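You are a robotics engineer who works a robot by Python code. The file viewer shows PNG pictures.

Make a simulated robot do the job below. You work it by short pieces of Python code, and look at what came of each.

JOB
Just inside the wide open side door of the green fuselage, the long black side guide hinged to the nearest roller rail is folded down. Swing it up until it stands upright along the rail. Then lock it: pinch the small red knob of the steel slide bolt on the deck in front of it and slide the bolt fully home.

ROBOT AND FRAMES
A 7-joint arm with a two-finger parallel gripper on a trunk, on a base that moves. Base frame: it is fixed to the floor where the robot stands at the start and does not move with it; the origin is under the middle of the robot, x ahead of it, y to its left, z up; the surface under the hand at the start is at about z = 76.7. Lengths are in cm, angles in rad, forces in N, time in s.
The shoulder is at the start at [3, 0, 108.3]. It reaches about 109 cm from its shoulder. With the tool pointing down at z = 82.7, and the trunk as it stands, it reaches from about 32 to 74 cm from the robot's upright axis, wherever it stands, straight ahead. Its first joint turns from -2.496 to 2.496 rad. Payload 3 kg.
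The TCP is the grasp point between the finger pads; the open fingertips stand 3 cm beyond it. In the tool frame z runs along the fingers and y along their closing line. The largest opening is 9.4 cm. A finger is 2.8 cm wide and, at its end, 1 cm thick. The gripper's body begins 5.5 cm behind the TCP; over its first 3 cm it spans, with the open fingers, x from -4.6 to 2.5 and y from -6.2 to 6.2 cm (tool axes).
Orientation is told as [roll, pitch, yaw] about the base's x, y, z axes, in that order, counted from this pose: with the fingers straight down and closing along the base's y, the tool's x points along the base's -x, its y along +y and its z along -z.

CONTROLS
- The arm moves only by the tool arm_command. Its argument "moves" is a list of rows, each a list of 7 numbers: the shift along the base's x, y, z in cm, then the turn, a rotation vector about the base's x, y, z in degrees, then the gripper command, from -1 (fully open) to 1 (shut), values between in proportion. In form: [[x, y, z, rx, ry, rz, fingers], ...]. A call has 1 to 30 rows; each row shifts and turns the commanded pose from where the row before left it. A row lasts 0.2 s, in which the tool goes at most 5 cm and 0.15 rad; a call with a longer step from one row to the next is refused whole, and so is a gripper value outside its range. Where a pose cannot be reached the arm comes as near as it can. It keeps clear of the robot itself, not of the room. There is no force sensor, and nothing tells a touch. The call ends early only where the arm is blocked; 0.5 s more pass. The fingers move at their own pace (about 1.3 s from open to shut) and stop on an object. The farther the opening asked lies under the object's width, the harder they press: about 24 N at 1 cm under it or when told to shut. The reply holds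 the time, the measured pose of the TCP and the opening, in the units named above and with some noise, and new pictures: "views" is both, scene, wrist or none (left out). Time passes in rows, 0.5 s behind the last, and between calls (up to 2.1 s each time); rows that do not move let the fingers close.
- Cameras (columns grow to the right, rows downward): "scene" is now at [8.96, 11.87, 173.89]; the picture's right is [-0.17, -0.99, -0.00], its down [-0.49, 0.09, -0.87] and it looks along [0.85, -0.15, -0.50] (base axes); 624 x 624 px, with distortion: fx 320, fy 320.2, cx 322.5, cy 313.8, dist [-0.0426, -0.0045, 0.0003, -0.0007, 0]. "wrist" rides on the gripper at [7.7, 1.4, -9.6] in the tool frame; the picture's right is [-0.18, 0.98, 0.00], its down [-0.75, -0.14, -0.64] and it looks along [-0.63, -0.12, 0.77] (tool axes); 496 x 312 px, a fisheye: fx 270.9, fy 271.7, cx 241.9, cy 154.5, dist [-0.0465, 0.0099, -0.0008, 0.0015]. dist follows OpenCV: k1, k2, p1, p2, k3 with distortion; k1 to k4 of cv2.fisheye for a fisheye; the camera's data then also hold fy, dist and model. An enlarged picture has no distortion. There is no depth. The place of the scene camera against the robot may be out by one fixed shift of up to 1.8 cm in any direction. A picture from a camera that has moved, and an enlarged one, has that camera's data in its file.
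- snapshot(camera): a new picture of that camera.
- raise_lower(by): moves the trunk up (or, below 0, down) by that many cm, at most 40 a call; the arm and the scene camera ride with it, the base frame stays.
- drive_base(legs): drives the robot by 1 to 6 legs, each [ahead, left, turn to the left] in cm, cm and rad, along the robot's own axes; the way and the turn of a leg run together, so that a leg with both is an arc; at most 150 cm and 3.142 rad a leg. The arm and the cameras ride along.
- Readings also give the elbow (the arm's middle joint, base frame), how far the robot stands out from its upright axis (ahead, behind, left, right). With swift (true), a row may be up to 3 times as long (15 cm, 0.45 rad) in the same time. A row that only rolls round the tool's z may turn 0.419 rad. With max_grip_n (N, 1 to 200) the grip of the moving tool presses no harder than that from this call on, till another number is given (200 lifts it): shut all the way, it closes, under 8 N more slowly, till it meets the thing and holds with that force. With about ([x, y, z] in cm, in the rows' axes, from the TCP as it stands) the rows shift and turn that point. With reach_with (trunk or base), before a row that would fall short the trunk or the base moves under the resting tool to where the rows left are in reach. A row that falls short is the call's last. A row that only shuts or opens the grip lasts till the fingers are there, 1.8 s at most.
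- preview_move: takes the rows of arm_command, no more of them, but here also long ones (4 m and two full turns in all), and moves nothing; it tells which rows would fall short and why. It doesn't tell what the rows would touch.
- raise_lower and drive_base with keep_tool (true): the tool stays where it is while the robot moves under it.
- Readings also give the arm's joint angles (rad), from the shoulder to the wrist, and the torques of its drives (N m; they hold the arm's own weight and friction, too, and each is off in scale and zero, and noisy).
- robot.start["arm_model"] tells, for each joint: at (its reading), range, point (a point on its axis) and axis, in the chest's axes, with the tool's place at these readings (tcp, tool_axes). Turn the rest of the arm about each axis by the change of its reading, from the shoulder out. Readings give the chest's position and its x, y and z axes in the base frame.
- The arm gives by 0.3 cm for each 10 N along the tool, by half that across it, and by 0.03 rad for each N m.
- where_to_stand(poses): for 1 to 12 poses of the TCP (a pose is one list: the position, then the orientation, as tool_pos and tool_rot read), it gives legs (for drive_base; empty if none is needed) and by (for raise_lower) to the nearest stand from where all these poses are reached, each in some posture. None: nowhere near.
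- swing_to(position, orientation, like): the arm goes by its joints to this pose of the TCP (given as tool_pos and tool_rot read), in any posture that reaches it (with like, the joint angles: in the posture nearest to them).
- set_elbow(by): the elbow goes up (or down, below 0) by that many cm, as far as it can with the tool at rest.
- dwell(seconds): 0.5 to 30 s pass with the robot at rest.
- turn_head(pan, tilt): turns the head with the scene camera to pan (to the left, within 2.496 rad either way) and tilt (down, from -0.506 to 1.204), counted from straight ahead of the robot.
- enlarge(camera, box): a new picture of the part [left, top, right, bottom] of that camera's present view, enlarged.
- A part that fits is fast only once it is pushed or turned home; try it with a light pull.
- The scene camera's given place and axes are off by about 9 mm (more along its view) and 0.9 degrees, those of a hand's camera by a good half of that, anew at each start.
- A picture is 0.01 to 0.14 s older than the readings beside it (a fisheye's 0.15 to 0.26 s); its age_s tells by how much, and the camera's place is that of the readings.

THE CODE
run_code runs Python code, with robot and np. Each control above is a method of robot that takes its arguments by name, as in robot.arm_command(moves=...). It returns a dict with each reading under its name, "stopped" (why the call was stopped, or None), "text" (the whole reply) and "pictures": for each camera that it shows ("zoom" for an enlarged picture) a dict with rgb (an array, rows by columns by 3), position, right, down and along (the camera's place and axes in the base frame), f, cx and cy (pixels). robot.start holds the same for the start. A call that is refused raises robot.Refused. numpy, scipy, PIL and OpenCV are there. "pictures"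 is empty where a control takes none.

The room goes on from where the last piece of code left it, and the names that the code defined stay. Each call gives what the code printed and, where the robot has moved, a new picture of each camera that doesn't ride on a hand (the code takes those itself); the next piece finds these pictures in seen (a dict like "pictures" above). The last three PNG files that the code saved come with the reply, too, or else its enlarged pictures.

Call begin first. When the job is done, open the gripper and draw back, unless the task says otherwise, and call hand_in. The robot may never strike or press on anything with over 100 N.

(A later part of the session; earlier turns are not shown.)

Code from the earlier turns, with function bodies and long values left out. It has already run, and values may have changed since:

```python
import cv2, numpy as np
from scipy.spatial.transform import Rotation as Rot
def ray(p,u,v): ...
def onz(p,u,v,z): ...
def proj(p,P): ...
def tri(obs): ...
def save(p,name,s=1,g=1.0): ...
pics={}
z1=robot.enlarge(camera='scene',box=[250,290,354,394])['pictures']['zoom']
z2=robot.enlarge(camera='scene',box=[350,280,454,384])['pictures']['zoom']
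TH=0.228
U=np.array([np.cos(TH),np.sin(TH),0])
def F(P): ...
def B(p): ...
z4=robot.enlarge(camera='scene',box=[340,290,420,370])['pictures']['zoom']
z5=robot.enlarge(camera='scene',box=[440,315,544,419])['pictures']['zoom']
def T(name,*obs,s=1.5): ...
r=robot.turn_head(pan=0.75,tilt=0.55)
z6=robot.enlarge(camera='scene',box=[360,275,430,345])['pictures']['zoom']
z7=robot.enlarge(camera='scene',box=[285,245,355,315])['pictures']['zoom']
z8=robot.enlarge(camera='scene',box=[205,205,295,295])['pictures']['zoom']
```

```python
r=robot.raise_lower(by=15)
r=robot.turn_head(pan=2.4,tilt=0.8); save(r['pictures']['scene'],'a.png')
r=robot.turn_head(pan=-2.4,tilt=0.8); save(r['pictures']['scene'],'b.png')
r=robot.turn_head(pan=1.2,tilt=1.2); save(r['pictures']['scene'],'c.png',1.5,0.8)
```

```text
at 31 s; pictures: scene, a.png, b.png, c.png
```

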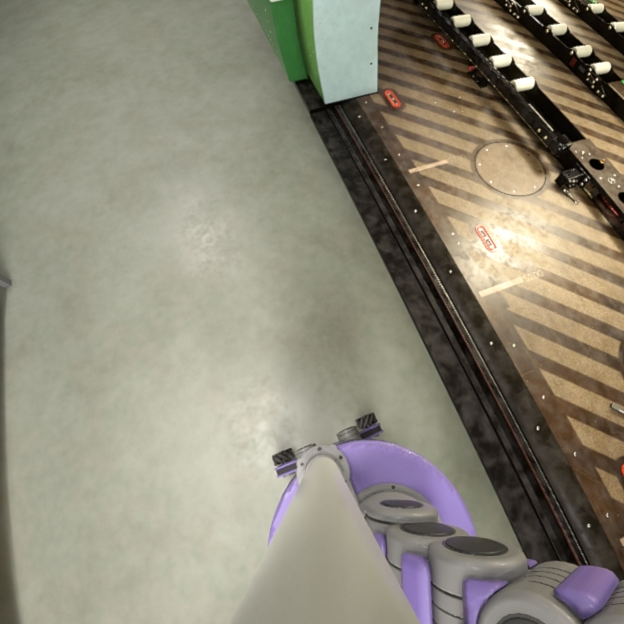

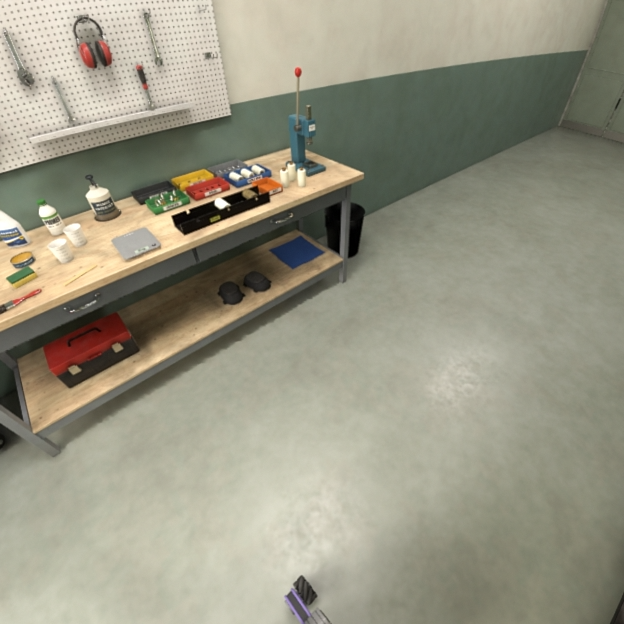

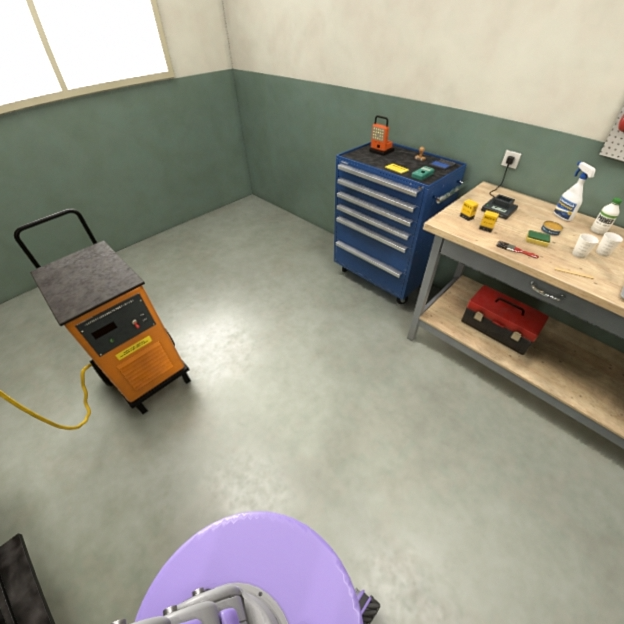

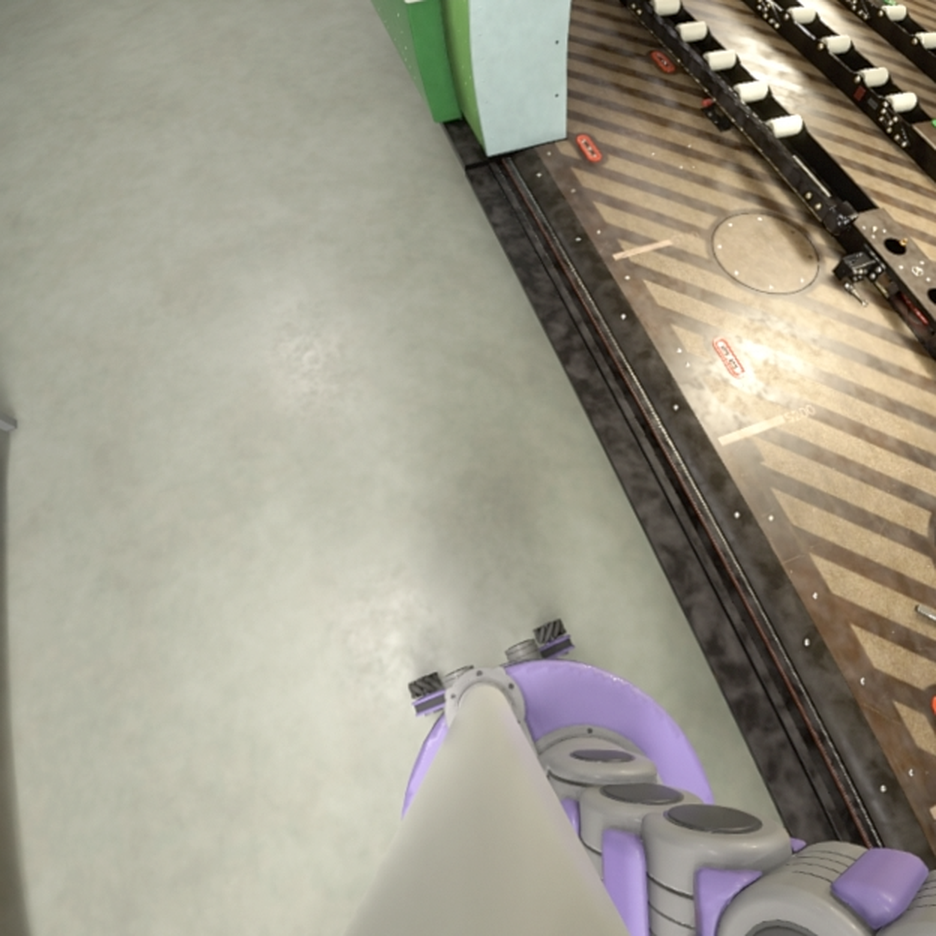

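```python
R0=np.diag([-1.,1,-1])
def Rof(rpy): return Rot.from_euler('xyz',rpy).as_matrix()@R0
def rpy(R): return Rot.from_matrix(R@R0.T).as_euler('xyz')
st={}
def upd(r):
    for k in ['tool_pos','tool_rot','opening','joint angles','joint torques','elbow','robot x, y, heading','chest position','chest axes','trunk travel left (down, up)','stands out']:
        if k in r: st[k]=np.array(r[k],float)
    return r
def show(r=None):
    if r is not None: upd(r); 
    R=Rof(st['tool_rot']); b=st['robot x, y, heading']
    print('stopped',None if r is None else r['stopped'],'| tcp F',F(st['tool_pos']),'z',F(R[:,2]),'y',F(R[:,1]),'open',st['opening'],'\n   q',st['joint angles'],'tau',st['joint torques'],'elbow',F(st['elbow']),'base',F([b[0],b[1],0])[:2],round(b[2]-TH,3),'trunk',st['trunk travel left (down, up)'])
def mkR(zF,xF):
    z=B(np.array(zF,float)); z/=np.linalg.norm(z); x=B(np.array(xF,float)); x=x-z*(x@z); x/=np.linalg.norm(x)
    return np.stack([x,np.cross(z,x),z],1)
grip=[-1.0]
def rows_to(P,R=None,step=4.0,rstep=0.12,g=None,P0=None,Rs=None):
    P0=st['tool_pos'] if P0 is None else P0; Rs=Rof(st['tool_rot']) if Rs is None else Rs
    d=np.array(P)-P0; rv=np.zeros(3) if R is None else Rot.from_matrix(R@Rs.T).as_rotvec()
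    n=max(1,int(np.ceil(np.linalg.norm(d)/step)),int(np.ceil(np.linalg.norm(rv)/rstep)))
    g=grip[0] if g is None else g
    return [[*map(float,d/n),*map(float,np.degrees(rv/n)),float(g)] for _ in range(n)]
def go(pF,R=None,step=4.0,rstep=0.12,g=None,views='none',quiet=False,**kw):
    if g is not None: grip[0]=g
    rows=rows_to(B(np.array(pF,float)),R,step,rstep)
    for i in range(0,len(rows),30):
        r=upd(robot.arm_command(moves=rows[i:i+30],views=views,**kw))
        if r['stopped']: break
    if not quiet: show(r)
    return r
am=robot.start['arm_model']
def fk(q):
    # in chest axes; returns tcp, R, joint points
    Rm=np.eye(3);t=np.zeros(3);pts=[]
    for i in range(7):
        p=np.array(am['point'][i]);ax=np.array(am['axis'][i])
        pts.append(Rm@p+t)
        Ri=Rot.from_rotvec(ax*(q[i]-am['at'][i])).as_matrix()
        t=t+Rm@(p-Ri@p);Rm=Rm@Ri
    return Rm@np.array(am['tcp'])+t,Rm@np.array(am['tool_axes']).T,pts
r=upd(robot.dwell(seconds=0.5)); show(r)
from scipy.optimize import least_squares
lo,hi=np.array(am['range']).T
def ik(P,R,q0):
    def f(q):
        p,Rm,_=fk(q); return np.r_[p-P,20*Rot.from_matrix(Rm@R.T).as_rotvec(),0.05*(q-q0)]
    s=least_squares(f,np.clip(q0,lo+1e-3,hi-1e-3),bounds=(lo,hi)); return s.x,np.linalg.norm(s.fun[:6])
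for pitch in [20,35,50,70,90]:
    c,s_=np.cos(np.radians(pitch)),np.sin(np.radians(pitch))
    for nm,xF in [('camup',[s_,0,c]),('camdown',[-s_,0,-c])]:
        R=mkR([c,0,-s_],xF)
        try:
            w=robot.where_to_stand(poses=[[*map(float,B([112,15,81])),*map(float,rpy(R))]])
            print(pitch,nm,w['text'])
        except Exception as e: print(e)
```

```text
stopped None | tcp F [  54.96 -141.2   111.13] z [-0.  0. -1.] y [-0.02  1.    0.  ] open 9.42 
   q [ 0.41  0.23  0.    0.35  0.    0.35 -0.41] tau [ -0.16 -15.44  -0.94  -1.58   0.04   0.2    0.21] elbow [  37.91 -134.37  149.07] base [   1.06 -120.22] 0.018 trunk [-17.5  21.5]
20 camup legs: [[30.0, 112.5, 0.0]]
by: 0.0
20 camdown legs: [[30.0, 112.5, 0.0]]
by: 0.0
35 camup legs: [[30.0, 112.5, 0.0]]
by: 0.0
35 camdown legs: [[30.0, 112.5, 0.0]]
by: 0.0
50 camup legs: [[30.0, 120.0, 0.0]]
by: 0.0
50 camdown legs: [[30.0, 120.0, 0.0]]
by: 0.0
70 camup legs: None
by: None
70 camdown legs: None
by: None
90 camup legs: None
by: None
90 camdown legs: None
by: None
at 31 s; pictures: scene
```

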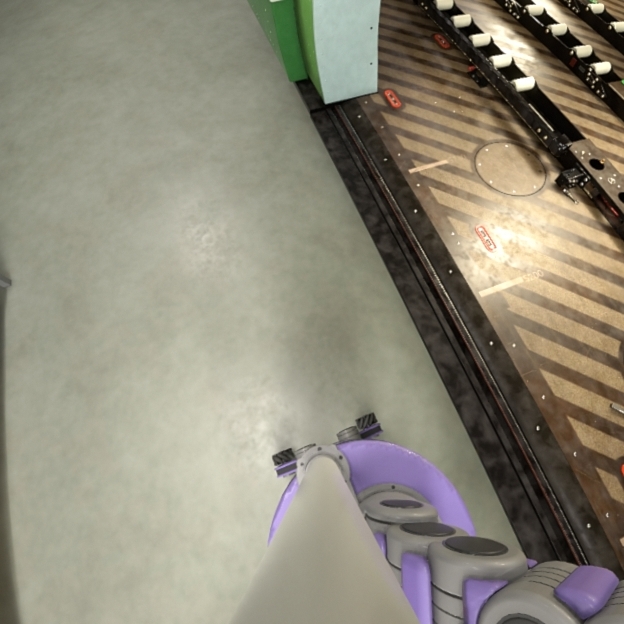

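```python
r=upd(robot.drive_base(legs=[[-15,0,0],[0,0,1.55]])); show(r)
R=Rof(st['tool_rot'])
Rn=Rot.from_rotvec([0,0,-2.4]).as_matrix()@R
rows=rows_to(st['tool_pos'],Rn,rstep=0.3)
print(robot.preview_move(moves=rows)['text'])
Rn2=Rot.from_rotvec([0,0,2.4]).as_matrix()@R
print(robot.preview_move(moves=rows_to(st['tool_pos'],Rn2,rstep=0.3))['text'])
```

```text
stopped None | tcp F [  8.8  -67.24 111.06] z [-0. -0. -1.] y [-1.    0.01  0.  ] open 9.42 
   q [ 0.41  0.23  0.    0.35  0.    0.35 -0.41] tau [  1.41 -15.73  -1.49  -1.54   0.09   0.19   0.15] elbow [  1.29 -84.03 148.89] base [ -13.51 -120.48] 1.561 trunk [-17.6  21.4]
every row is in reach
every row is in reach
at 36 s; pictures: scene
```

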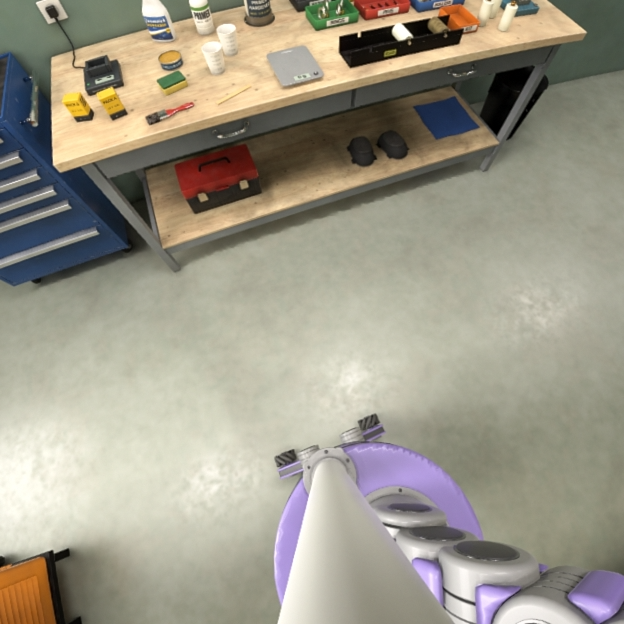

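```python
R=Rof(st['tool_rot'])
Rn=Rot.from_rotvec([0,0,-2.9]).as_matrix()@R
rows=rows_to(st['tool_pos'],Rn,rstep=0.3)
print(robot.preview_move(moves=rows)['text'])
r=go(F(st['tool_pos']),Rn,rstep=0.3)
r=go([-3,-55,80],Rn,views='wrist')
save(r['pictures']['wrist']['rgb'][::-1,::-1],'w.png',2,0.7); wl=r['pictures']['wrist']
```

```text
every row is in reach
stopped None | tcp F [  8.58 -67.17 111.1 ] z [-0.  0. -1.] y [ 0.97  0.23 -0.  ] open 9.42 
   q [ 0.7   0.22 -0.27  0.34  0.48  0.37  2.32] tau [  1.05 -14.2    2.17  -1.79   0.11   0.06   0.3 ] elbow [ -1.52 -83.2  147.87] base [ -13.51 -120.48] 1.56 trunk [-17.6  21.4]
stopped None | tcp F [ -2.98 -54.74  80.25] z [-0. -0. -1.] y [ 0.97  0.23 -0.  ] open 9.42 
   q [ 0.55  0.53 -0.28  0.16 -0.    0.31  2.9 ] tau [  1.92 -14.51  -0.58  -5.92   0.08   1.11   0.28] elbow [ -2.94 -71.32 120.03] base [ -13.51 -120.47] 1.56 trunk [-17.6  21.4]
at 42 s; pictures: scene, w.png
```

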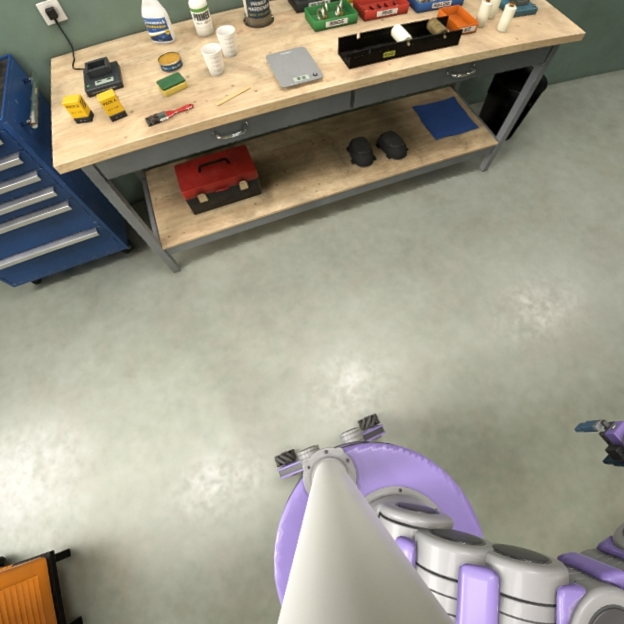

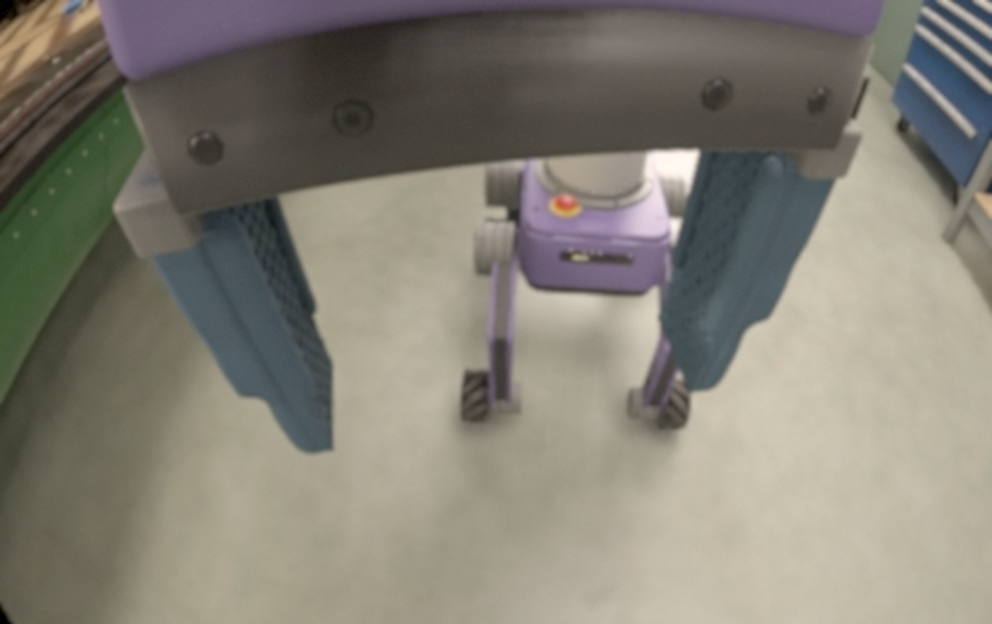

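```python
R2=Rot.from_rotvec(-U*0.5).as_matrix()@Rn
print(F(R2[:,2]))
rows=rows_to(B([-3,-60,72]),R2)
print(robot.preview_move(moves=rows)['text'])
r=go([-3,-60,72],R2,views='wrist')
save(r['pictures']['wrist']['rgb'][::-1,::-1],'w.png',2,0.7); wl2=r['pictures']['wrist']
```

```text
[-0.   -0.48 -0.88]
would fall short: row 4, 5 (row 4: joint 2 at its end (1 is at the shoulder); short by 0.9 cm and 0.052 rad; the last pose is in reach with the trunk moved by -10.0 cm; with reach_with the robot looks for a place from which the rows are in reach)
stopped None | tcp F [ -2.78 -58.6   74.48] z [ 0.   -0.35 -0.94] y [ 0.97  0.22 -0.08] open 9.42 
   q [ 0.15  0.64 -0.01  0.01 -0.06  0.51  2.77] tau [  0.21 -18.15  -1.44  -1.56  -0.14   0.69   0.31] elbow [ -5.81 -69.32 109.82] base [ -13.5  -120.49] 1.56 trunk [-18.  21.]
at 43 s; pictures: scene, w.png
```

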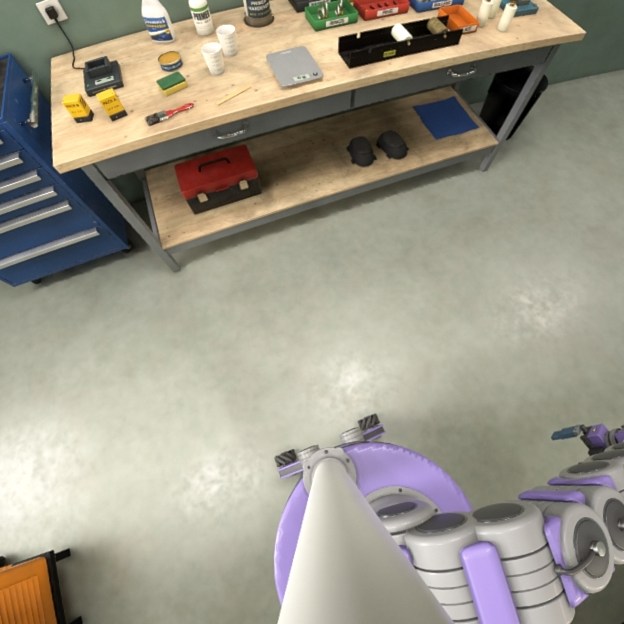

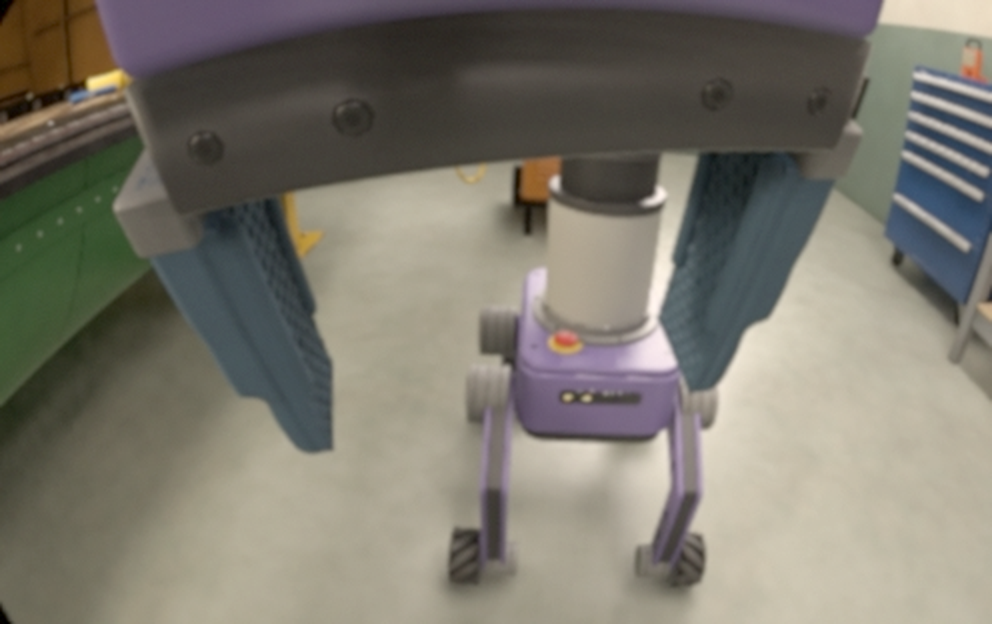

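```python
def wr(p,u,v,s=2): # from flipped & scaled picture
    return 495-((u+0.5)/s-0.5), 311-((v+0.5)/s-0.5)
def rayF(p,u,v):
    o,d=ray(p,*wr(p,u,v)); return F(o),F(d)
for nm,p,pts in [('belly2',wl2,[(0,403),(70,335),(150,270)]),('belly1',wl,[(0,400),(60,300),(110,230)]),('sill low2',wl2,[(0,197),(70,165),(135,135)]),('sill low1',wl,[(0,213),(60,155),(120,95)]),('rivets2',wl2,[(18,248),(62,221),(110,196)]),('rivets1',wl,[(34,212),(68,175),(115,122)])]:
    for u,v in pts:
        o,d=rayF(p,u,v); print(nm,o,d,'slope dz/du',round(d[2]/d[0],3),'z at u=38,45,55,65',[round(o[2]+(x-o[0])*d[2]/d[0],1) for x in (38,45,55,65)])
# robot parts on plane v=-120.5
for nm,(u,v) in dict(collarL=(549,188),collarR=(666,198),darkL=(561,160),darkR=(659,160),colL=(546,290),colR=(652,300)).items():
    o,d=rayF(wl2,u,v); print(nm,o+d*(-120.5-o[1])/d[1])
for nm,a,b in [('estop',(566,204),(565,340)),('bodyFL',(522,240),(517,375)),('bodyFR',(668,240),(676,375)),('wheelL',(475,395),(465,555)),('kneeL',(502,340),(493,488)),('hipL',(492,245),(487,390))]:
    X,e=tri([(wl,*wr(wl,*a)),(wl2,*wr(wl2,*b))]); print(nm,F(X),e)
```

```text
belly2 [ -3.29 -47.97  80.7 ] [ 0.83 -0.37 -0.41] slope dz/du -0.494 z at u=38,45,55,65 [np.float64(60.3), np.float64(56.8), np.float64(51.9), np.float64(46.9)]
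belly2 [ -3.29 -47.97  80.7 ] [ 0.76 -0.53 -0.38] slope dz/du -0.498 z at u=38,45,55,65 [np.float64(60.1), np.float64(56.6), np.float64(51.7), np.float64(46.7)]
belly2 [ -3.29 -47.97  80.7 ] [ 0.65 -0.68 -0.33] slope dz/du -0.51 z at u=38,45,55,65 [np.float64(59.6), np.float64(56.1), np.float64(51.0), np.float64(45.9)]
belly1 [ -3.34 -47.05  89.7 ] [ 0.83 -0.21 -0.52] slope dz/du -0.623 z at u=38,45,55,65 [np.float64(63.9), np.float64(59.6), np.float64(53.3), np.float64(47.1)]
belly1 [ -3.34 -47.05  89.7 ] [ 0.77 -0.41 -0.49] slope dz/du -0.642 z at u=38,45,55,65 [np.float64(63.2), np.float64(58.7), np.float64(52.3), np.float64(45.8)]
belly1 [ -3.34 -47.05  89.7 ] [ 0.7  -0.54 -0.46] slope dz/du -0.655 z at u=38,45,55,65 [np.float64(62.6), np.float64(58.0), np.float64(51.5), np.float64(44.9)]
sill low2 [ -3.29 -47.97  80.7 ] [ 0.84 -0.53 -0.12] slope dz/du -0.142 z at u=38,45,55,65 [np.float64(74.8), np.float64(73.8), np.float64(72.4), np.float64(71.0)]
sill low2 [ -3.29 -47.97  80.7 ] [ 0.76 -0.64 -0.11] slope dz/du -0.151 z at u=38,45,55,65 [np.float64(74.5), np.float64(73.4), np.float64(71.9), np.float64(70.4)]
sill low2 [ -3.29 -47.97  80.7 ] [ 0.67 -0.74 -0.1 ] slope dz/du -0.149 z at u=38,45,55,65 [np.float64(74.5), np.float64(73.5), np.float64(72.0), np.float64(70.5)]
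sill low1 [ -3.34 -47.05  89.7 ] [ 0.84 -0.44 -0.32] slope dz/du -0.38 z at u=38,45,55,65 [np.float64(74.0), np.float64(71.3), np.float64(67.5), np.float64(63.7)]
sill low1 [ -3.34 -47.05  89.7 ] [ 0.77 -0.56 -0.31] slope dz/du -0.401 z at u=38,45,55,65 [np.float64(73.1), np.float64(70.3), np.float64(66.3), np.float64(62.3)]
sill low1 [ -3.34 -47.05  89.7 ] [ 0.68 -0.68 -0.28] slope dz/du -0.402 z at u=38,45,55,65 [np.float64(73.1), np.float64(70.2), np.float64(66.2), np.float64(62.2)]
rivets2 [ -3.29 -47.97  80.7 ] [ 0.82 -0.53 -0.21] slope dz/du -0.256 z at u=38,45,55,65 [np.float64(70.1), np.float64(68.3), np.float64(65.8), np.float64(63.2)]
rivets2 [ -3.29 -47.97  80.7 ] [ 0.77 -0.6  -0.2 ] slope dz/du -0.259 z at u=38,45,55,65 [np.float64(70.0), np.float64(68.2), np.float64(65.6), np.float64(63.0)]
rivets2 [ -3.29 -47.97  80.7 ] [ 0.71 -0.68 -0.19] slope dz/du -0.268 z at u=38,45,55,65 [np.float64(69.6), np.float64(67.8), np.float64(65.1), np.float64(62.4)]
rivets1 [ -3.34 -47.05  89.7 ] [ 0.8  -0.48 -0.36] slope dz/du -0.446 z at u=38,45,55,65 [np.float64(71.3), np.float64(68.2), np.float64(63.7), np.float64(59.2)]
rivets1 [ -3.34 -47.05  89.7 ] [ 0.76 -0.55 -0.34] slope dz/du -0.454 z at u=38,45,55,65 [np.float64(70.9), np.float64(67.8), np.float64(63.2), np.float64(58.7)]
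rivets1 [ -3.34 -47.05  89.7 ] [ 0.69 -0.65 -0.31] slope dz/du -0.451 z at u=38,45,55,65 [np.float64(71.1), np.float64(67.9), np.float64(63.4), np.float64(58.9)]
collarL [  -6.02 -120.5    59.18]
collarR [ -22.82 -120.5    58.71]
darkL [  -7.5  -120.5    63.29]
darkR [ -21.19 -120.5    64.21]
colL [  -6.27 -120.5    43.23]
colR [ -22.82 -120.5    42.22]
estop [  -8.53 -105.07   44.28] [0.16, 0.16]
bodyFL [ -2.77 -97.14  44.47] [0.17, 0.17]
bodyFR [ -23.25 -103.02   40.7 ] [0.18, 0.18]
wheelL [  3.89 -92.79  14.6 ] [0.11, 0.11]
kneeL [ -0.58 -89.97  33.31] [0.25, 0.25]
hipL [   1.59 -106.56   34.76] [0.0, 0.0]
at 43 s; pictures: none, as the robot has not moved
```

```python
p=seen['scene']; b=st['robot x, y, heading']
for z in (90,95,100,105):
    print(z,[round(float(np.linalg.norm(onz(p,u,v,z)[:2]-b[:2])),1) for u,v in [(275,560),(385,443),(480,530),(440,468)]])
r=go([-3,-55,90],Rn)
r=go([-3,-60,111],Rn)
def ikF(pF,R,base,trunk=0,q0=None,head=0):
    # base (u,v); heading relative to U
    Rc=Rot.from_rotvec([0,0,TH+head]).as_matrix(); c=B([base[0],base[1],116.73+trunk])+Rc@np.array([0.4,-0.2,0])
    q,e=ik(Rc.T@(B(np.array(pF,float))-c),Rc.T@R,np.array(q0))
    pts=[F(Rc@p+c) for p in fk(q)[2]]
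    return q,e,pts
def Rup(pitch,yaw=0):
    c,s_=np.cos(np.radians(pitch)),np.sin(np.radians(pitch))
    return Rot.from_rotvec([0,0,np.radians(yaw)]).as_matrix()@mkR([c,0,-s_],[s_,0,c])
for base in [(26,-10),(26,-25)]:
  for tgt in [(112,15,81),(112,9,81),(115,-10,85),(115,-25,85)]:
    for pitch in (15,30,45):
      for sg in (1,-1):
        q,e,pts=ikF(tgt,Rup(pitch),base,0,[0,0.4,0,0.1,0,0,2.9*sg])
        print(base,tgt,pitch,sg,q,round(e,2),'elb',pts[3],'wr',pts[5])
```

```text
90 [18.2, 18.8, 25.8, 22.2]
95 [17.2, 18.6, 23.6, 21.1]
100 [16.3, 18.4, 21.6, 20.0]
105 [15.5, 18.3, 19.7, 19.1]
stopped None | tcp F [ -3.14 -55.34  89.99] z [-0.  0. -1.] y [ 0.97  0.23 -0.  ] open 9.42 
   q [-0.13  0.43  0.23  0.23 -0.15  0.3   2.68] tau [  0.94 -16.82  -1.84  -1.61   0.17   0.22   0.26] elbow [ -6.52 -71.54 129.56] base [ -13.51 -120.48] 1.56 trunk [-18.  21.]
stopped None | tcp F [ -3.23 -59.88 111.  ] z [ 0. -0. -1.] y [0.97 0.23 0.  ] open 9.42 
   q [-0.3   0.26  0.38  0.27 -0.56  0.4   2.82] tau [  0.69 -14.41  -6.27  -1.23   0.24   0.     0.14] elbow [ -4.96 -79.42 146.48] base [ -13.51 -120.48] 1.56 trunk [-17.5  21.5]
(26, -10) (112, 15, 81) 15 1 [-0.34  0.6   0.06  0.05  0.8  -0.02  2.44] 13.99 elb [ 64.2   -0.49 109.53] wr [83.23  8.33 95.16]
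(26, -10) (112, 15, 81) 15 -1 [-0.38  0.6   0.06  0.02 -0.02  0.03 -3.  ] 14.24 elb [ 63.61   0.99 109.27] wr [84.39  6.25 95.6 ]
(26, -10) (112, 15, 81) 30 1 [-0.37  0.58  0.07  0.04  0.27  0.06  3.  ] 13.74 elb [ 64.76   0.29 110.84] wr [85.13  6.37 96.89]
(26, -10) (112, 15, 81) 30 -1 [-0.35  0.59 -0.02  0.02 -0.55  0.12 -2.42] 13.38 elb [ 63.46   3.26 110.18] wr [85.25  8.37 98.1 ]
(26, -10) (112, 15, 81) 45 1 [-0.37  0.57  0.08  0.04  0.27  0.12  3.  ] 14.21 elb [ 65.5    0.15 112.11] wr [86.36  6.03 98.81]
(26, -10) (112, 15, 81) 45 -1 [-0.33  0.58 -0.02  0.02 -0.34  0.16 -2.6 ] 13.57 elb [ 64.48   2.84 111.58] wr [86.15  8.76 99.67]
(26, -10) (112, 9, 81) 15 1 [-0.27  0.6   0.06  0.04  0.62 -0.01  2.6 ] 12.47 elb [ 64.5   -2.83 109.12] wr [84.16  3.95 94.48]
(26, -10) (112, 9, 81) 15 -1 [-0.3   0.61  0.05  0.02 -0.04  0.03 -3.  ] 12.64 elb [ 64.01  -1.42 108.82] wr [84.95  2.47 94.93]
(26, -10) (112, 9, 81) 30 1 [-0.29  0.59  0.07  0.03  0.24  0.07  3.  ] 12.09 elb [ 65.16  -2.15 110.42] wr [85.89  2.58 96.48]
(26, -10) (112, 9, 81) 30 -1 [-0.28  0.59 -0.01  0.02 -0.45  0.11 -2.56] 11.85 elb [ 64.26   0.35 109.85] wr [86.1   4.04 97.38]
(26, -10) (112, 9, 81) 45 1 [-0.29  0.58  0.07  0.03  0.24  0.13  3.  ] 12.57 elb [ 65.94  -2.27 111.76] wr [87.2   2.22 98.55]
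(26, -10) (112, 9, 81) 45 -1 [-0.26  0.58 -0.01  0.02 -0.28  0.16 -2.71] 12.09 elb [ 65.23   0.05 111.32] wr [87.11  4.55 99.17]
(26, -10) (115, -10, 85) 15 1 [0.   0.59 0.01 0.02 0.14 0.03 3.  ] 10.57 elb [ 65.98 -10.46 110.2 ] wr [87.8  -9.91 97.15]
(26, -10) (115, -10, 85) 15 -1 [-0.01  0.59 -0.01  0.02 -0.13  0.03 -3.  ] 10.57 elb [ 65.98  -9.65 110.2 ] wr [ 87.8  -10.14  97.15]
(26, -10) (115, -10, 85) 30 1 [-0.01  0.58  0.02  0.02  0.13  0.09  3.  ] 10.15 elb [ 66.79 -10.57 111.62] wr [ 89.1  -10.3   99.42]
(26, -10) (115, -10, 85) 30 -1 [ 0.    0.58 -0.02  0.02 -0.13  0.09 -3.  ] 10.15 elb [ 66.78  -9.54 111.61] wr [89.1  -9.75 99.42]
(26, -10) (115, -10, 85) 45 1 [-0.01  0.56  0.02  0.02  0.12  0.16  3.  ] 10.77 elb [ 67.52 -10.64 113.05] wr [ 90.29 -10.65 101.73]
(26, -10) (115, -10, 85) 45 -1 [ 0.01  0.56 -0.02  0.02 -0.12  0.16 -3.  ] 10.77 elb [ 67.52  -9.47 113.05] wr [ 90.29  -9.4  101.73]
(26, -10) (115, -25, 85) 15 1 [ 0.23  0.59 -0.03  0.02  0.07  0.04  3.  ] 12.06 elb [ 65.48 -17.05 110.5 ] wr [ 87.34 -19.99  97.84]
(26, -10) (115, -25, 85) 15 -1 [ 0.21  0.58 -0.05  0.03 -0.42  0.01 -2.77] 12.0 elb [ 65.86 -15.76 110.83] wr [ 86.86 -20.64  97.34]
(26, -10) (115, -25, 85) 30 1 [0.21 0.57 0.01 0.02 0.33 0.11 2.71] 11.52 elb [ 65.97 -18.27 111.74] wr [ 88.42 -21.16 100.17]
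(26, -10) (115, -25, 85) 30 -1 [ 0.23  0.57 -0.06  0.03 -0.2   0.08 -3.  ] 11.72 elb [ 66.5  -16.21 112.12] wr [ 88.31 -19.89  99.59]
(26, -10) (115, -25, 85) 45 1 [0.19 0.56 0.01 0.02 0.21 0.17 2.82] 12.01 elb [ 66.77 -17.99 113.17] wr [ 89.43 -21.55 102.19]
(26, -10) (115, -25, 85) 45 -1 [ 0.23  0.56 -0.06  0.03 -0.2   0.15 -3.  ] 12.38 elb [ 67.19 -16.09 113.49] wr [ 89.48 -19.53 101.75]
(26, -25) (112, 15, 81) 15 1 [-0.51  0.59  0.07  0.06  1.11 -0.04  2.19] 19.16 elb [ 62.92  -9.88 110.72] wr [80.41  2.93 97.43]
(26, -25) (112, 15, 81) 15 -1 [-0.51  0.59 -0.03  0.15 -2.45  0.16 -0.45] 19.03 elb [ 60.73  -5.63 110.68] wr [80.77  2.51 97.3 ]
(26, -25) (112, 15, 81) 30 1 [-0.53  0.57  0.09  0.04  0.33  0.06  3.  ] 19.19 elb [ 63.35  -9.25 112.  ] wr [82.67  0.02 98.31]
(26, -25) (112, 15, 81) 30 -1 [-0.51  0.58 -0.03  0.02 -0.67  0.14 -2.21] 18.6 elb [ 61.22  -5.68 111.34] wr [ 82.34   2.93 100.1 ]
(26, -25) (112, 15, 81) 45 1 [-0.53  0.56  0.09  0.05  0.35  0.11  3.  ] 19.61 elb [ 64.    -9.43 113.05] wr [83.68 -0.27 99.8 ]
(26, -25) (112, 15, 81) 45 -1 [-0.5   0.57 -0.02  0.02 -0.43  0.17 -2.42] 18.73 elb [ 62.21  -6.17 112.47] wr [ 83.07   3.09 101.26]
(26, -25) (112, 9, 81) 15 1 [-0.44  0.59  0.07  0.06  1.   -0.04  2.27] 16.87 elb [ 63.5  -12.04 110.22] wr [81.61 -0.67 96.46]
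(26, -25) (112, 9, 81) 15 -1 [-0.45  0.59 -0.03  0.15 -2.51  0.16 -0.4 ] 16.72 elb [ 61.66  -7.9  110.12] wr [81.94 -0.91 96.47]
(26, -25) (112, 9, 81) 30 1 [-0.47  0.58  0.08  0.04  0.31  0.06  3.  ] 16.8 elb [ 63.98 -11.32 111.53] wr [83.74 -3.29 97.68]
(26, -25) (112, 9, 81) 30 -1 [-0.45  0.58 -0.03  0.02 -0.65  0.13 -2.27] 16.29 elb [ 62.14  -7.9  110.84] wr [83.6  -0.66 99.28]
(26, -25) (112, 9, 81) 45 1 [-0.47  0.57  0.09  0.04  0.32  0.11  3.  ] 17.24 elb [ 64.66 -11.49 112.67] wr [84.84 -3.6  99.35]
(26, -25) (112, 9, 81) 45 -1 [-0.43  0.57 -0.02  0.02 -0.4   0.17 -2.48] 16.44 elb [ 63.16  -8.39 112.08] wr [ 84.39  -0.42 100.58]
(26, -25) (115, -10, 85) 15 1 [-0.22  0.58  0.05  0.03  0.44  0.01  2.76] 12.04 elb [ 65.86 -19.37 110.85] wr [ 86.83 -14.39  97.35]
(26, -25) (115, -10, 85) 15 -1 [-0.23  0.59  0.03  0.02 -0.07  0.04 -3.  ] 12.09 elb [ 65.48 -18.06 110.51] wr [ 87.32 -15.07  97.86]
(26, -25) (115, -10, 85) 30 1 [-0.23  0.57  0.06  0.03  0.2   0.08  3.  ] 11.76 elb [ 66.49 -18.9  112.13] wr [ 88.3  -15.16  99.59]
(26, -25) (115, -10, 85) 30 -1 [-0.21  0.57 -0.01  0.02 -0.34  0.11 -2.71] 11.55 elb [ 65.95 -16.83 111.75] wr [ 88.4  -13.88 100.18]
(26, -25) (115, -10, 85) 45 1 [-0.23  0.56  0.06  0.03  0.2   0.15  3.  ] 12.41 elb [ 67.18 -19.02 113.5 ] wr [ 89.46 -15.52 101.75]
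(26, -25) (115, -10, 85) 45 -1 [-0.2   0.56 -0.01  0.02 -0.21  0.17 -2.82] 12.05 elb [ 66.76 -17.11 113.18] wr [ 89.41 -13.49 102.2 ]
(26, -25) (115, -25, 85) 15 1 [0.   0.59 0.01 0.02 0.14 0.03 3.  ] 10.57 elb [ 65.98 -25.46 110.2 ] wr [ 87.8  -24.91  97.15]
(26, -25) (115, -25, 85) 15 -1 [-0.01  0.59 -0.01  0.02 -0.13  0.03 -3.  ] 10.57 elb [ 65.98 -24.65 110.2 ] wr [ 87.8  -25.14  97.15]
(26, -25) (115, -25, 85) 30 1 [-0.01  0.58  0.02  0.02  0.13  0.09  3.  ] 10.15 elb [ 66.79 -25.57 111.62] wr [ 89.1  -25.3   99.42]
(26, -25) (115, -25, 85) 30 -1 [ 0.    0.58 -0.02  0.02 -0.13  0.09 -3.  ] 10.15 elb [ 66.78 -24.54 111.61] wr [ 89.1  -24.75  99.42]
(26, -25) (115, -25, 85) 45 1 [-0.01  0.56  0.02  0.02  0.12  0.16  3.  ] 10.77 elb [ 67.52 -25.64 113.05] wr [ 90.29 -25.65 101.73]
(26, -25) (115, -25, 85) 45 -1 [ 0.01  0.56 -0.02  0.02 -0.12  0.16 -3.  ] 10.77 elb [ 67.52 -24.47 113.05] wr [ 90.29 -24.4  101.73]
at 47 s; pictures: scene
```

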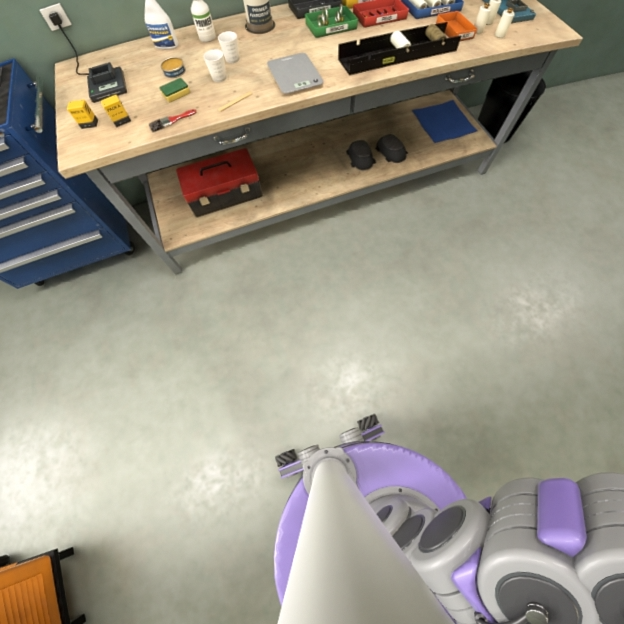

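```python
def drive_to(u,v,h=0.0,**kw):
    b=st['robot x, y, heading']; P=B([u,v,0])[:2]-b[:2]; c,s_=np.cos(b[2]),np.sin(b[2])
    leg=[float(c*P[0]+s_*P[1]),float(-s_*P[0]+c*P[1]),float(TH+h-b[2])]
    r=upd(robot.drive_base(legs=[leg],**kw)); show(r); return r
r=robot.turn_head(pan=0.0,tilt=0.85)
r=upd(robot.drive_base(legs=[[0,0,-1.56]])); show(r)
r=drive_to(0,-60)
r=drive_to(10,-14)
```

```text
stopped None | tcp F [  47.57 -127.57  111.02] z [ 0. -0. -1.] y [ 0.29 -0.96  0.  ] open 9.42 
   q [-0.3   0.26  0.38  0.27 -0.56  0.4   2.82] tau [  0.12 -14.39  -6.71  -1.74   0.08   0.16   0.27] elbow [  27.85 -126.87  146.86] base [ -13.44 -120.7 ] 0.054 trunk [-20.3  18.7]
stopped None | tcp F [ 62.14 -70.26 111.06] z [ 0. -0. -1.] y [ 0.27 -0.96  0.  ] open 9.42 
   q [-0.3   0.26  0.38  0.27 -0.56  0.4   2.82] tau [  0.42 -14.8   -6.63  -3.05  -0.06   0.22   0.25] elbow [ 42.12 -69.02 146.72] base [  0.87 -61.76] 0.03 trunk [-20.3  18.7]
stopped None | tcp F [ 71.53 -23.05 111.2 ] z [ 0.   -0.01 -1.  ] y [ 0.25 -0.97  0.01] open 9.42 
   q [-0.3   0.26  0.38  0.27 -0.56  0.4   2.82] tau [  1.46 -14.71  -6.35  -0.46   0.06   0.01   0.28] elbow [ 51.94 -22.41 146.57] base [ 11.01 -14.26] 0.0 trunk [-20.3  18.7]
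at 60 s; pictures: scene
```

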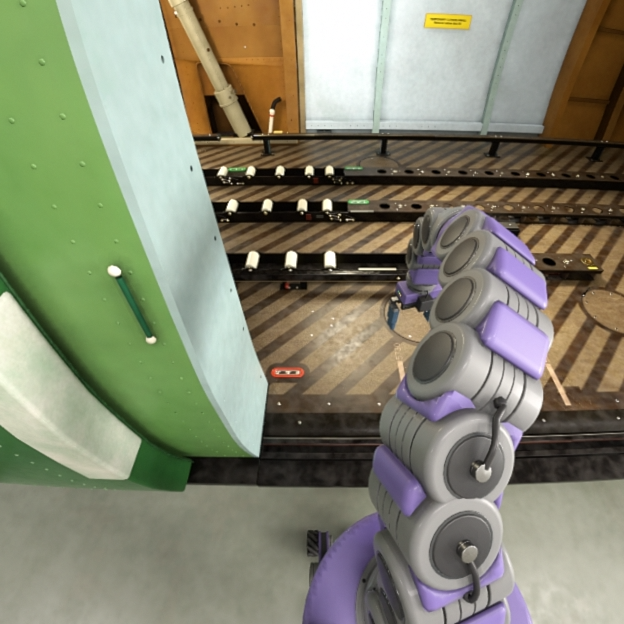

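```python
p=seen['scene']; pics['g']=p
print(F(p['position']), st['chest position'])
for z in (76.7,78):
  for n,(u,v) in dict(sillout=(300,486),sillout2=(600,479),post=(260,457),postback=(268,380),door=(184,490)).items():
    print(z,n,F(onz(p,u,v,z)))
z9=robot.enlarge(camera='scene',box=[255,235,359,339])['pictures']['zoom']; save(z9,'z9.png',1.5,0.55)
```

```text
[ 17.98   1.27 173.02] [ 13.69 -10.31 119.58]
76.7 sillout [39.33  6.91 76.7 ]
76.7 sillout2 [ 39.57 -79.2   76.7 ]
76.7 post [46.94 18.83 76.7 ]
76.7 postback [72.09 19.3  76.7 ]
76.7 door [37.83 38.58 76.7 ]
78 sillout [39.04  6.83 78.  ]
78 sillout2 [ 39.28 -78.12  78.  ]
78 post [46.55 18.59 78.  ]
78 postback [71.36 19.06 78.  ]
78 door [37.56 38.07 78.  ]
at 60 s; pictures: z9.png
```

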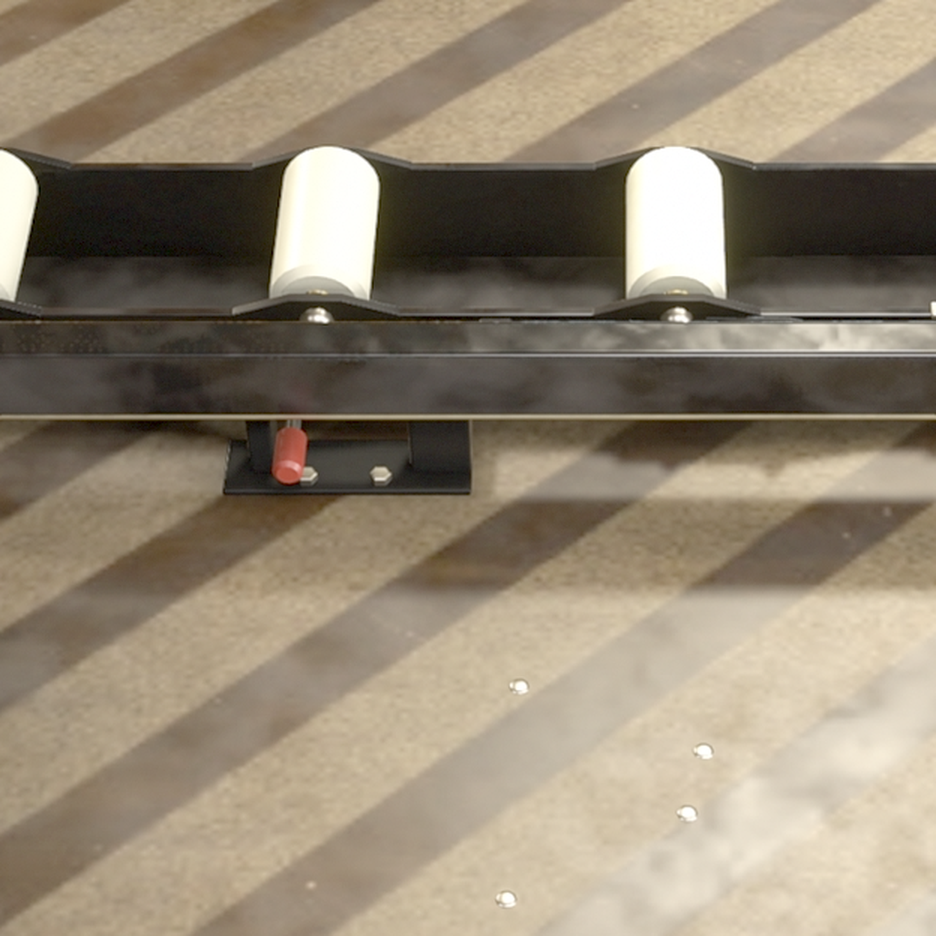

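```python
print(pics['a']['position'],pics['d']['position'])
r=drive_to(25,-14)
print(r['text'])
for tgt,pitch in [((104,-10,100),35),((108,-10,97),35),((108,-10,97),50)]:
    rows=rows_to(B(tgt),Rup(pitch))
    print(tgt,pitch,robot.preview_move(moves=rows)['text'])
```

```text
[  5.71  18.39 169.84] [  8.2   14.95 171.87]
stopped None | tcp F [ 85.54 -23.35 111.1 ] z [ 0. -0. -1.] y [ 0.25 -0.97  0.  ] open 9.42 
   q [-0.3   0.26  0.38  0.27 -0.56  0.4   2.82] tau [ -0.08 -14.16  -6.45  -1.27   0.19   0.12   0.16] elbow [ 65.73 -22.03 146.66] base [ 24.72 -13.54] 0.0 trunk [-20.3  18.7]
clock: 62.2
tool_pos: [88.6, -3.41, 111.1]
tool_rot: [0.002, 0.0, -2.666]
opening: 9.42
joint angles: [-0.297, 0.262, 0.384, 0.265, -0.559, 0.398, 2.82]
joint torques: [-0.08, -14.16, -6.45, -1.27, 0.19, 0.12, 0.16]
elbow: [69.01, -6.6, 146.66]
trunk travel left (down, up): [-20.3, 18.7]
robot x, y, heading: [27.14, -7.6, 0.228]
stands out: [71.2, 29.6, 26.2, 26.0]
chest position: [27.37, -7.48, 119.53]
chest axes: [[0.9735, 0.2286, -0.0026], [-0.2286, 0.9735, -0.0007], [0.0024, 0.0013, 1.0]]
head pan, tilt: [0.002, 0.852]
(104, -10, 100) 35 every row is in reach
(108, -10, 97) 35 every row is in reach
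(108, -10, 97) 50 every row is in reach
at 62 s; pictures: scene
```

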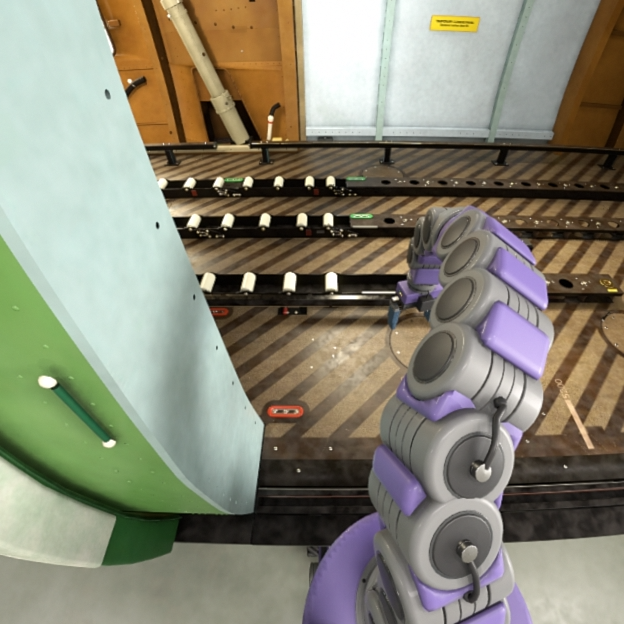

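```python
r=go((100,-10,106),Rup(40))
rows=rows_to(B((116,-5,99)),Rup(40)); print(robot.preview_move(moves=rows)['text'])
r=go((116,-5,99),Rup(40),views='wrist')
w1=r['pictures']['wrist']; print(F(w1['position'])); save(w1,'w.png',2,0.6)
```

```text
stopped None | tcp F [ 99.96 -10.03 105.69] z [ 0.76 -0.   -0.64] y [-0. -1. -0.] open 9.42 
   q [-0.17  0.31  0.13  0.41  0.21 -0.11  2.81] tau [  0.2  -17.44  -2.86  -1.85  -0.03  -0.54   0.24] elbow [ 69.34 -12.18 139.6 ] base [ 24.72 -13.51] 0.0 trunk [-20.3  18.7]
every row is in reach
stopped None | tcp F [115.67  -5.2   99.19] z [ 0.77 -0.   -0.64] y [ 0.   -1.    0.01] open 9.42 
   q [ 0.13  0.57 -0.17  0.06  2.61 -0.13  0.6 ] tau [  1.19 -20.69  -1.75  -0.6   -0.12   1.45   0.26] elbow [ 76.69  -9.32 123.41] base [ 24.73 -13.51] 0.0 trunk [-20.3  18.7]
[113.04  -6.57 111.19]
at 68 s; pictures: scene, w.png
```

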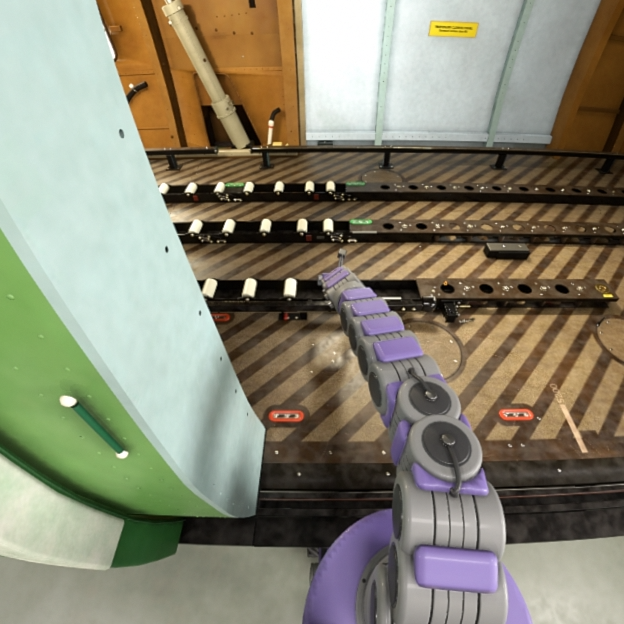

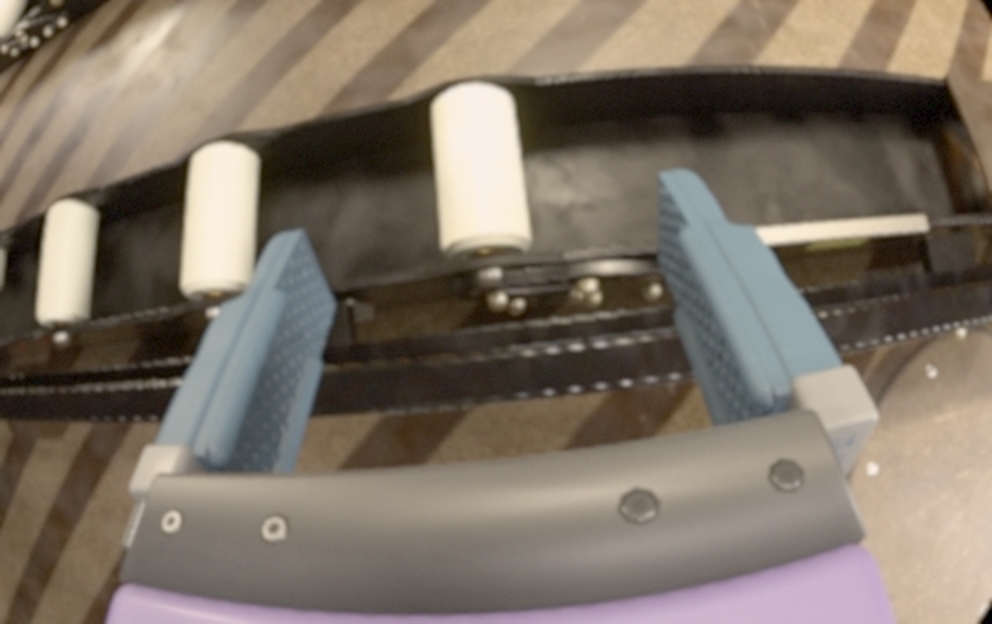

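```python
e1=robot.enlarge(camera='wrist',box=[140,110,260,230])['pictures']['zoom']; save(e1,'e1.png',1.3,0.5)
e2=robot.enlarge(camera='wrist',box=[390,80,496,186])['pictures']['zoom']; save(e2,'e2.png',1.3,0.5)
rows=rows_to(B((118,5,98)),Rup(35)); print(robot.preview_move(moves=rows)['text'])
r=go((118,5,98),Rup(35),views='wrist')
w2=r['pictures']['wrist']; print(F(w2['position'])); save(w2,'w.png',2,0.5)
```

```text
would fall short: row 2, 3 (row 2: joint 2, 5 at its end (1 is at the shoulder); short by 1.2 cm and 0.017 rad; no clear posture reaches the last pose from here; it does with the base 10.0 cm ahead and 0.0 to the left; with reach_with the robot looks for a place from which the rows are in reach)
stopped None | tcp F [116.93   0.63  98.85] z [ 0.8   0.01 -0.61] y [ 0.   -1.   -0.01] open 9.42 
   q [-0.21  0.61  0.01 -0.01  2.8  -0.15  0.44] tau [  0.76 -20.83  -1.02  -2.43  -0.12   1.31   0.23] elbow [ 76.65  -3.68 119.91] base [ 24.72 -13.5 ] 0.0 trunk [-23.5  15.5]
[113.92  -0.94 110.63]
at 71 s; pictures: scene, e1.png, e2.png, w.png
```

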